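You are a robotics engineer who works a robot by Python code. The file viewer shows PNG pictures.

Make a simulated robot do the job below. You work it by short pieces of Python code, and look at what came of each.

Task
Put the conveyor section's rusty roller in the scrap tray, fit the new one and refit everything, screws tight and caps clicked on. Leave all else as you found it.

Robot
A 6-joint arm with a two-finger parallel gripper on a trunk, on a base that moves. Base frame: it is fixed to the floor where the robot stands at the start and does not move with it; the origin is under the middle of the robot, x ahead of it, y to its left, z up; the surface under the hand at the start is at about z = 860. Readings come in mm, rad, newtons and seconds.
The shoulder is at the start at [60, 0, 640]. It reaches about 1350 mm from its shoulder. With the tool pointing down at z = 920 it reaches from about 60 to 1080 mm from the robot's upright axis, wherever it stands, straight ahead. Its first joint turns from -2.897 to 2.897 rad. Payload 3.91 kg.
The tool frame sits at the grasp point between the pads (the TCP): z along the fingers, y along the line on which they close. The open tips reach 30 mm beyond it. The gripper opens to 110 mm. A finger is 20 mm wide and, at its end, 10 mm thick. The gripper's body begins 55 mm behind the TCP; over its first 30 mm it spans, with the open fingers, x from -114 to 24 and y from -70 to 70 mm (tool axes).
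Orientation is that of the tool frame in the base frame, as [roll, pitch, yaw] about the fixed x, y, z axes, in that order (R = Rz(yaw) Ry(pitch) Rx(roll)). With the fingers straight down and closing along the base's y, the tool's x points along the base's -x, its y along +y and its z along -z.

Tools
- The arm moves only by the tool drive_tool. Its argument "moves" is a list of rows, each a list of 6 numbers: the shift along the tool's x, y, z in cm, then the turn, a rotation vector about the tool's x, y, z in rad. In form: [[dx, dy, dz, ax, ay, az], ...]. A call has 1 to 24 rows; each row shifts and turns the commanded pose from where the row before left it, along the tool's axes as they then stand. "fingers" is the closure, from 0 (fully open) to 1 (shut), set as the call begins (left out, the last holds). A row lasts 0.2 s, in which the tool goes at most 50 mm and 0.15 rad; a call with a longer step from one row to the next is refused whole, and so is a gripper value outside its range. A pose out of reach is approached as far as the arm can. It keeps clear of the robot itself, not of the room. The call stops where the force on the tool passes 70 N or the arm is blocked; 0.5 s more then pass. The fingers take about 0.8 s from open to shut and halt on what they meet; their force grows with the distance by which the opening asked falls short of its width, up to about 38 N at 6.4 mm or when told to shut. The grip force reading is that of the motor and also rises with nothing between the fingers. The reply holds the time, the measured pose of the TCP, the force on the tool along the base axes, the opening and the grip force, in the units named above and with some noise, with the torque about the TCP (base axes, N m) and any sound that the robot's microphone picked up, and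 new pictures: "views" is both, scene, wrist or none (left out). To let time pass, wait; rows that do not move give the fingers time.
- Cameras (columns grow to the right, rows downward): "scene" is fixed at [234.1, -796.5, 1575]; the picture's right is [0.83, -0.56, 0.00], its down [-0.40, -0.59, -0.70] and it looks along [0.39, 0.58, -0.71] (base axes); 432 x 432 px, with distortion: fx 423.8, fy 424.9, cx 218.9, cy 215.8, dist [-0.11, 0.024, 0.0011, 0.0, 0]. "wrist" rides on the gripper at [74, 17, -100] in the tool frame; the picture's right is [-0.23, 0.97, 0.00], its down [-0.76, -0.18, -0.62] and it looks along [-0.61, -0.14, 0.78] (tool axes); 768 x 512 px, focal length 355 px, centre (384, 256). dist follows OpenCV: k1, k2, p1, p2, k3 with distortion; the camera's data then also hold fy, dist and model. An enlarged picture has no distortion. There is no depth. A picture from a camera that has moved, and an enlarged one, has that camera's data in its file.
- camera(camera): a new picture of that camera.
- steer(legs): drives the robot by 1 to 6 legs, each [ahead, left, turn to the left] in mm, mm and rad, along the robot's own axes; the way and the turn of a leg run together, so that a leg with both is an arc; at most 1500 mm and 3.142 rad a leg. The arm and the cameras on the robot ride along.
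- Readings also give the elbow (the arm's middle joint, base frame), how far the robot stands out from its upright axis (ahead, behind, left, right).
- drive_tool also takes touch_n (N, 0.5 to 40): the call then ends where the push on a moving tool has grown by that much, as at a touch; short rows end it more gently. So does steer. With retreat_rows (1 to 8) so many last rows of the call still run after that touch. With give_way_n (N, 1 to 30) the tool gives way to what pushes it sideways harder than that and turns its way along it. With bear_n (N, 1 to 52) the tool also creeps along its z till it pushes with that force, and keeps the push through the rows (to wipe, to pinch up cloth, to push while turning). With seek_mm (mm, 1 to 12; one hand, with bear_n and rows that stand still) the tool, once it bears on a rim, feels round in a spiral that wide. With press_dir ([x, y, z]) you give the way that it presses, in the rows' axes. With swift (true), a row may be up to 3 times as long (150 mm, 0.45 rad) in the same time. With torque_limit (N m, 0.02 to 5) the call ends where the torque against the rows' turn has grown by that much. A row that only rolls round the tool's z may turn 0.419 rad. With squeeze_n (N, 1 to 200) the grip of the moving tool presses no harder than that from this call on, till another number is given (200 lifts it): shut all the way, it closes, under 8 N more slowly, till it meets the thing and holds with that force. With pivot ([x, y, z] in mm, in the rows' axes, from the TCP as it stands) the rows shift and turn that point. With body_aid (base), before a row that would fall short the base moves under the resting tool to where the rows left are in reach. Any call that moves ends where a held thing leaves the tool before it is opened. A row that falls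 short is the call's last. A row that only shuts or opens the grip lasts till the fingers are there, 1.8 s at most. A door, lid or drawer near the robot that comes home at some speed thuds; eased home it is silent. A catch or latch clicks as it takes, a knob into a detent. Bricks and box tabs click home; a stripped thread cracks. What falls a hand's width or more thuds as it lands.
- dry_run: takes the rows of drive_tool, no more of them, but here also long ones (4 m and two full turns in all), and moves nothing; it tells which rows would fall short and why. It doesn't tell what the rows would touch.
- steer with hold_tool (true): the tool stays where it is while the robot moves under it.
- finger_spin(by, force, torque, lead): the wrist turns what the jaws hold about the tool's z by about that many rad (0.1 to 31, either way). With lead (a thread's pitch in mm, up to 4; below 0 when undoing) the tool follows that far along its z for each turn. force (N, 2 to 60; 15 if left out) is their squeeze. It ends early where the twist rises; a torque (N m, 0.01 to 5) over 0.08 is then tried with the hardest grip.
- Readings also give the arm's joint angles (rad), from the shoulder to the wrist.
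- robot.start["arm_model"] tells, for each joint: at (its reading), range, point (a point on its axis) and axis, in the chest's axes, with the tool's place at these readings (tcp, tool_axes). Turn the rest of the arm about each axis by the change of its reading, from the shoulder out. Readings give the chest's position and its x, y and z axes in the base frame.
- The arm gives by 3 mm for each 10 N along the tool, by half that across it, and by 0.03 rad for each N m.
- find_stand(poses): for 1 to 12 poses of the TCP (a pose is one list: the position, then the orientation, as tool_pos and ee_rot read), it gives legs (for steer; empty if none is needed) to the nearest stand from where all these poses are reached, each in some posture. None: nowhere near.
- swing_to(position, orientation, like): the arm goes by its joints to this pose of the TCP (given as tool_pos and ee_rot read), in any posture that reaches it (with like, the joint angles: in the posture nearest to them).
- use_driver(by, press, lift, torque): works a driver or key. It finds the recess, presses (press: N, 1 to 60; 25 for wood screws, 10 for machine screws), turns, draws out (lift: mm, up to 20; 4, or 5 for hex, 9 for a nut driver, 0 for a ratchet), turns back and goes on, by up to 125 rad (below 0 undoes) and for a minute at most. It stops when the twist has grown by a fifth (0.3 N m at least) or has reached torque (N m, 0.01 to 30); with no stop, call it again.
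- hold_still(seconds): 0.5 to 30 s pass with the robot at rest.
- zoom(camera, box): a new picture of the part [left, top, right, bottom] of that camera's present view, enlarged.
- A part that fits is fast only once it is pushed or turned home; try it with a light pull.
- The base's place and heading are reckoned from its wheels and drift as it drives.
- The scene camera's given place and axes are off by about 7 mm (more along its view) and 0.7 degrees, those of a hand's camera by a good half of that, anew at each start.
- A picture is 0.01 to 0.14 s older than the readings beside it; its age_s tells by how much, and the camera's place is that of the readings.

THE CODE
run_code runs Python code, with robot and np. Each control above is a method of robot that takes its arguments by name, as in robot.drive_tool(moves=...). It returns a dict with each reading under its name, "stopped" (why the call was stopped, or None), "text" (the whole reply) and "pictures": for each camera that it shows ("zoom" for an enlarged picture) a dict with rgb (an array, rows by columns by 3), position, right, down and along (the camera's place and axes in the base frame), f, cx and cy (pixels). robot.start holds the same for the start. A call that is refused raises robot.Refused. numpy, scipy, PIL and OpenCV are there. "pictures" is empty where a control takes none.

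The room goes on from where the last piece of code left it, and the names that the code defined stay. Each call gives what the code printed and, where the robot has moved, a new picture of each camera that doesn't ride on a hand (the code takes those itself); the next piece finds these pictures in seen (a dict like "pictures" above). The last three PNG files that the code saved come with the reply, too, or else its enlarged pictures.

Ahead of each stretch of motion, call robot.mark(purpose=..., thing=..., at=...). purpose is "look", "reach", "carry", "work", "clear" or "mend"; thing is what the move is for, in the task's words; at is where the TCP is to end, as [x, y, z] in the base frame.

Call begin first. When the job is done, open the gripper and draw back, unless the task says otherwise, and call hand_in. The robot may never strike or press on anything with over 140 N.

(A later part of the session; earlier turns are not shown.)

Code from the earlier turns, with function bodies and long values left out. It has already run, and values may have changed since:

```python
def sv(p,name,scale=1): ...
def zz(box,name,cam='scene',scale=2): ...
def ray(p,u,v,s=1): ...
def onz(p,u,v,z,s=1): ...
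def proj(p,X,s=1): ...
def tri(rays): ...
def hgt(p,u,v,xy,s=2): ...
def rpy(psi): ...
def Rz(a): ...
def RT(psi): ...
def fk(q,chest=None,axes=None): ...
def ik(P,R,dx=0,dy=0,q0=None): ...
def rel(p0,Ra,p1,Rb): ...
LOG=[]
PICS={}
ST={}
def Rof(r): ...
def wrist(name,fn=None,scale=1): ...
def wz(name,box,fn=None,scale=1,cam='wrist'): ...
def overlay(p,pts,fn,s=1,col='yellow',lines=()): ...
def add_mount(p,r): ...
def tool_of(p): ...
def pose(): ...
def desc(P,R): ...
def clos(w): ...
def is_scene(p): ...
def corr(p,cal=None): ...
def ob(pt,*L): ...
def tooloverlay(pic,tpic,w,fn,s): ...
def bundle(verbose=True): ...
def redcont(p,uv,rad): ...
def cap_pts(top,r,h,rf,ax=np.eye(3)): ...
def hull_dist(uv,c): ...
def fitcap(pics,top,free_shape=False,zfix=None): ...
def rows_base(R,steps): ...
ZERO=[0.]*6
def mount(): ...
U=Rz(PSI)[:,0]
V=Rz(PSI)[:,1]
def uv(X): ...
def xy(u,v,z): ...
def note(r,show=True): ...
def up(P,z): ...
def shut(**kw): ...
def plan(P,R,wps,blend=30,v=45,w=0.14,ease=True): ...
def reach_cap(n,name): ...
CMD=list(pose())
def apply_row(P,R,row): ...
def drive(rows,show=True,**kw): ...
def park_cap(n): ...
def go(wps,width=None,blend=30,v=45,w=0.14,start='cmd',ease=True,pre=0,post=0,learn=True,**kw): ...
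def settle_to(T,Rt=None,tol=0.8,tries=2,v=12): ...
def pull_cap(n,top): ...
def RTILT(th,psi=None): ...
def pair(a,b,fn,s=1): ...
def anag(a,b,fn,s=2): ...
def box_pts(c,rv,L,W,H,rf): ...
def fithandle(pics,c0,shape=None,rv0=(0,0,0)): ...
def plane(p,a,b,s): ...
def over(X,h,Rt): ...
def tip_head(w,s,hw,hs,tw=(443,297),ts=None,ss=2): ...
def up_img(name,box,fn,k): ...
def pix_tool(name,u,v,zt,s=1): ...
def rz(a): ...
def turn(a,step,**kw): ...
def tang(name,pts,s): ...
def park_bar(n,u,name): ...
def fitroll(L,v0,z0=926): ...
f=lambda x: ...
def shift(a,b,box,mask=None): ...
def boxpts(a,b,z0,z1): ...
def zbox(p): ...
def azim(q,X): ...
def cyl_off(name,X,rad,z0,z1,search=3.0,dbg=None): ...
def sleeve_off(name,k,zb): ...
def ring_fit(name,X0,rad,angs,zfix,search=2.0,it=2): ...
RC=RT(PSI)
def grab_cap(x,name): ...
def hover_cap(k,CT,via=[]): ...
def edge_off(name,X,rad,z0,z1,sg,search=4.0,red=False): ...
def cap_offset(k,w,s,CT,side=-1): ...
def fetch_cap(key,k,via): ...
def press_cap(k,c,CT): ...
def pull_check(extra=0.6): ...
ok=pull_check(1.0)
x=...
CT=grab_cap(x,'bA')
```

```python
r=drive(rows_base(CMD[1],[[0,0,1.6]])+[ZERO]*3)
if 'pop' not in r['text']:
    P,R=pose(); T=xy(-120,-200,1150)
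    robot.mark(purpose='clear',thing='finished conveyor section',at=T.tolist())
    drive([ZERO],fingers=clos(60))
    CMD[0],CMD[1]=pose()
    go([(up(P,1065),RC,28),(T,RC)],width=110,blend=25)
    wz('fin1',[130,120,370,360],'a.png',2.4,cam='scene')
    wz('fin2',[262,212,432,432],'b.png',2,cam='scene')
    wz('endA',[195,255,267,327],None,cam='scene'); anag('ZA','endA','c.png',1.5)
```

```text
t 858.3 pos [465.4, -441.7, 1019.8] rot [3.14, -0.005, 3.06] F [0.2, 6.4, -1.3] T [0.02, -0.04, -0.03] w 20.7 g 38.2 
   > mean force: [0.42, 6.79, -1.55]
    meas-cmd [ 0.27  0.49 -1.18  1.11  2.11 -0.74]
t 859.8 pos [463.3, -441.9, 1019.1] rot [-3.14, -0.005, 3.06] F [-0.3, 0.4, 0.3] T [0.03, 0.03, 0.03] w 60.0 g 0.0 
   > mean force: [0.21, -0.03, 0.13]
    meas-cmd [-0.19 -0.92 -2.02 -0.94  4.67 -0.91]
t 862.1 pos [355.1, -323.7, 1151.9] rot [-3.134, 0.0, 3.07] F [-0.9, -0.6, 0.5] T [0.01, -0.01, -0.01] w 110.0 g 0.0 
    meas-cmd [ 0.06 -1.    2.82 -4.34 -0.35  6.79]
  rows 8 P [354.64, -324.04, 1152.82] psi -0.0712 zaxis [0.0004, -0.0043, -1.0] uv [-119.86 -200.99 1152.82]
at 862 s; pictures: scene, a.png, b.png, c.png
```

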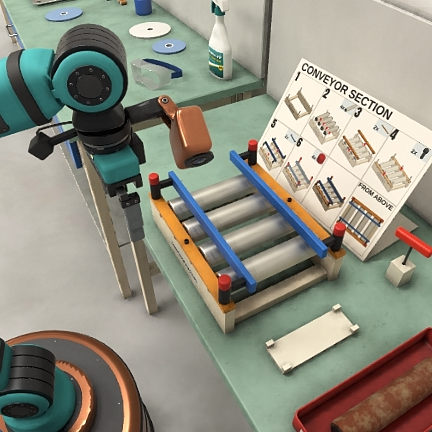

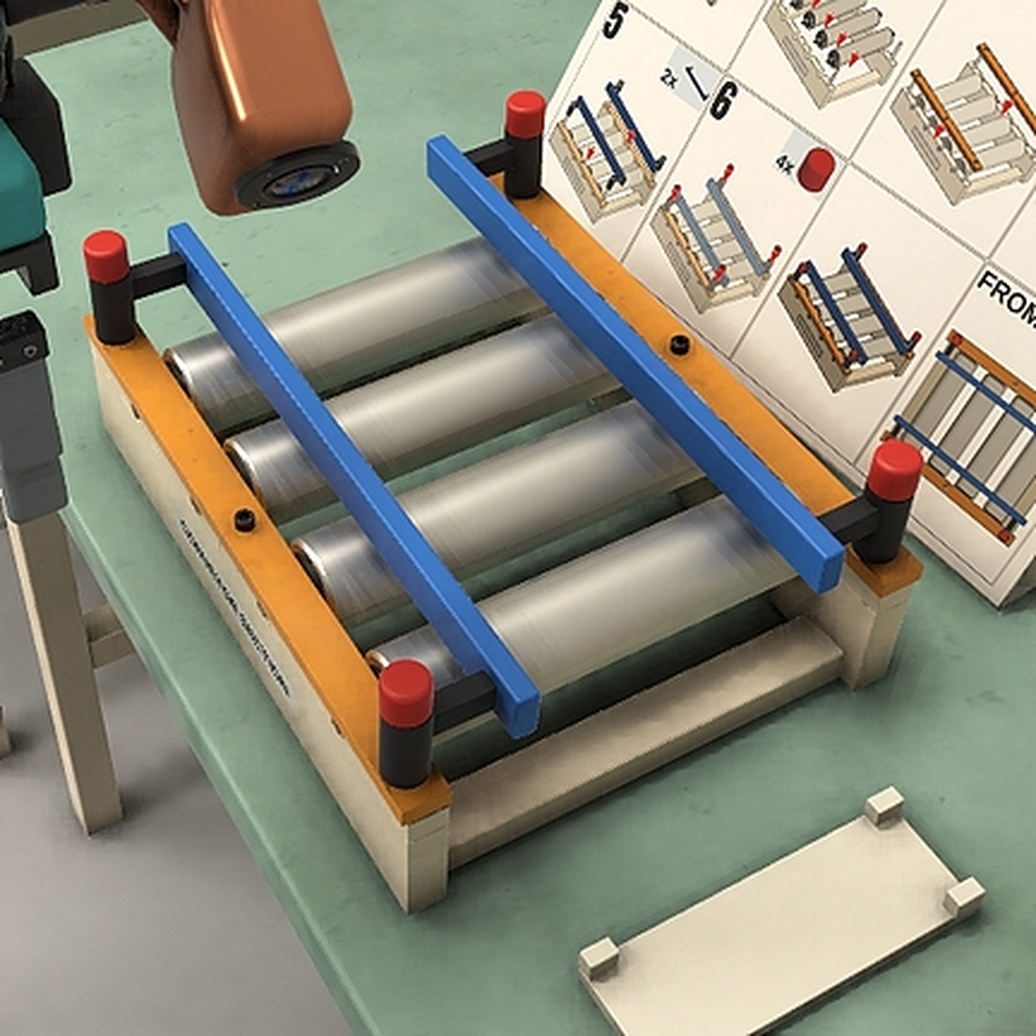

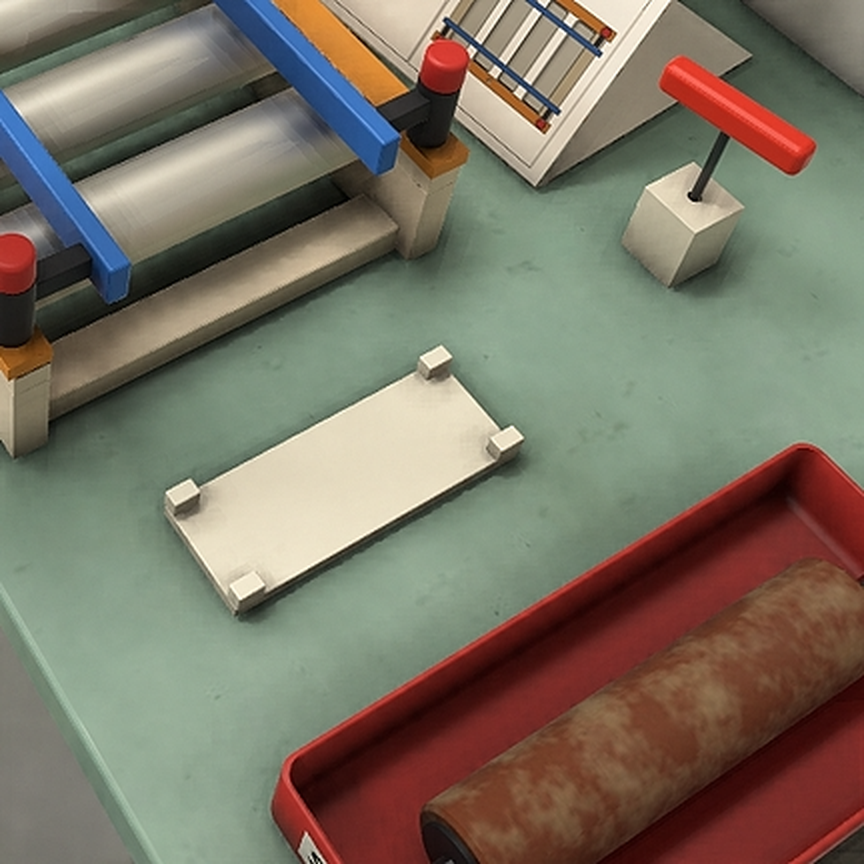

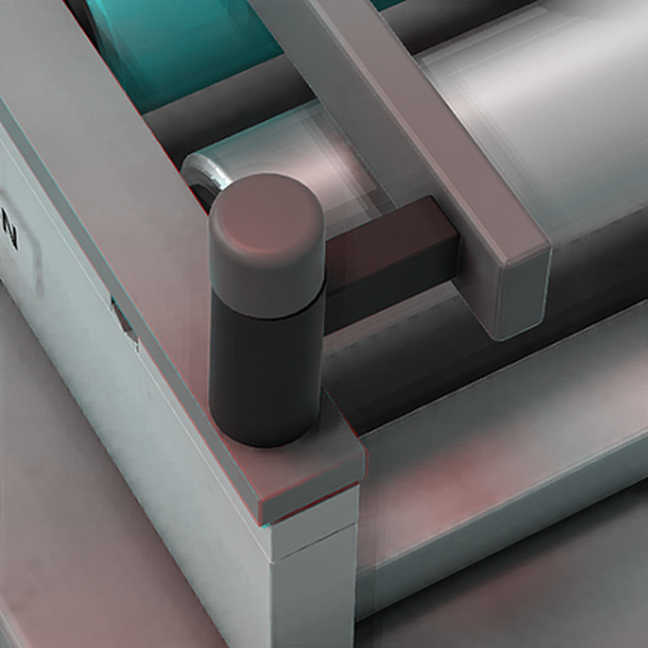

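```python
PICS['S0']=robot.start['pictures']['scene']; PICS['S1']=robot.camera(camera='scene')['pictures']['scene']
anag('S0','S1','a.png',2.4); pair('S0','S1','b.png',1.8)
print([ (l['clock'],x) for l in LOG for x in l['text'].split('\n') if 'heard' in x])
print(max(np.linalg.norm(l['ft_force']) for l in LOG))
```

```text
[(8.5, 'heard: pop'), (19.4, 'heard: pop'), (32.4, 'heard: pop'), (48.5, 'heard: pop'), (811.3, 'heard: snap'), (823.9, 'heard: snap'), (839.3, 'heard: snap'), (857.4, 'heard: snap')]
22.587164496678195
at 862 s; pictures: a.png, b.png
```

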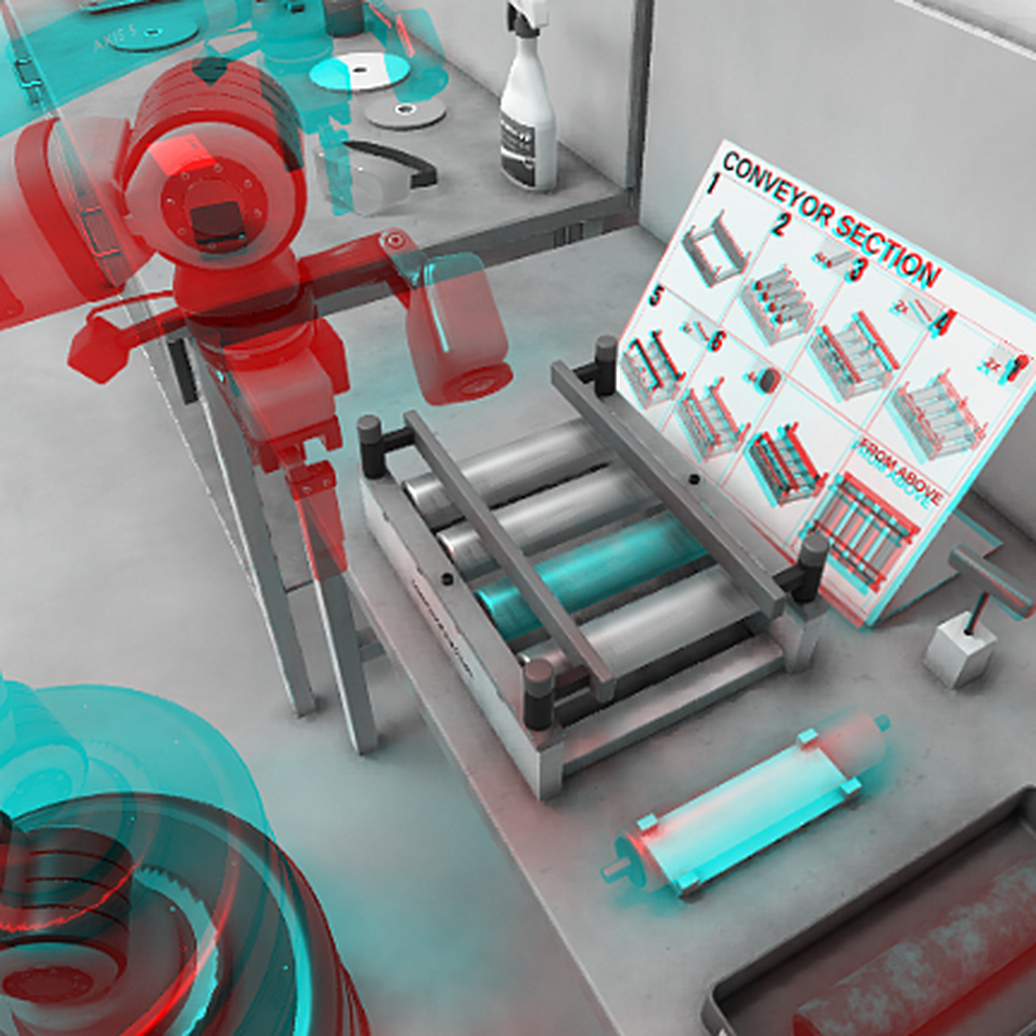

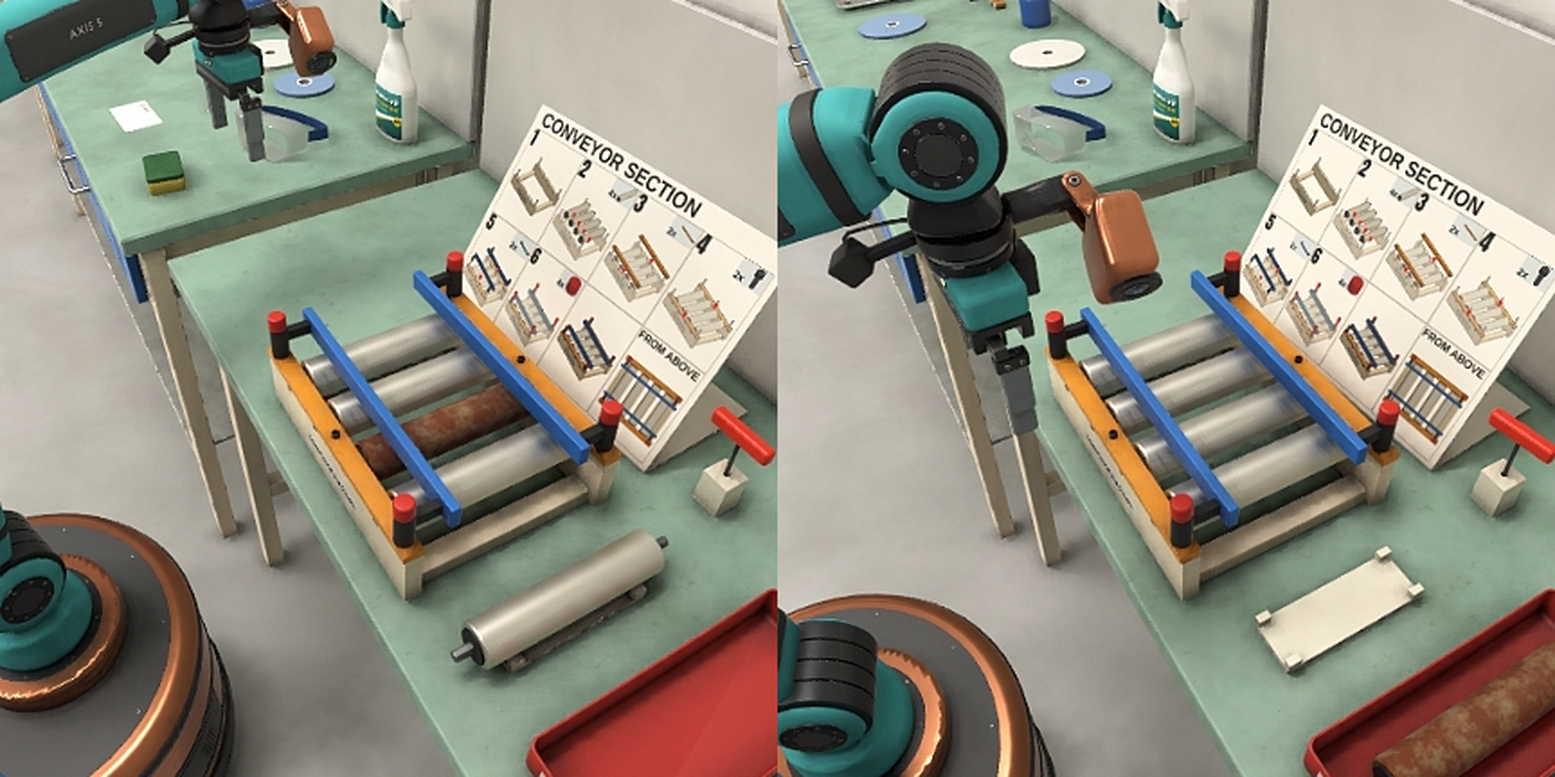

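Request:
hand_in()

```text
Handed in.
```

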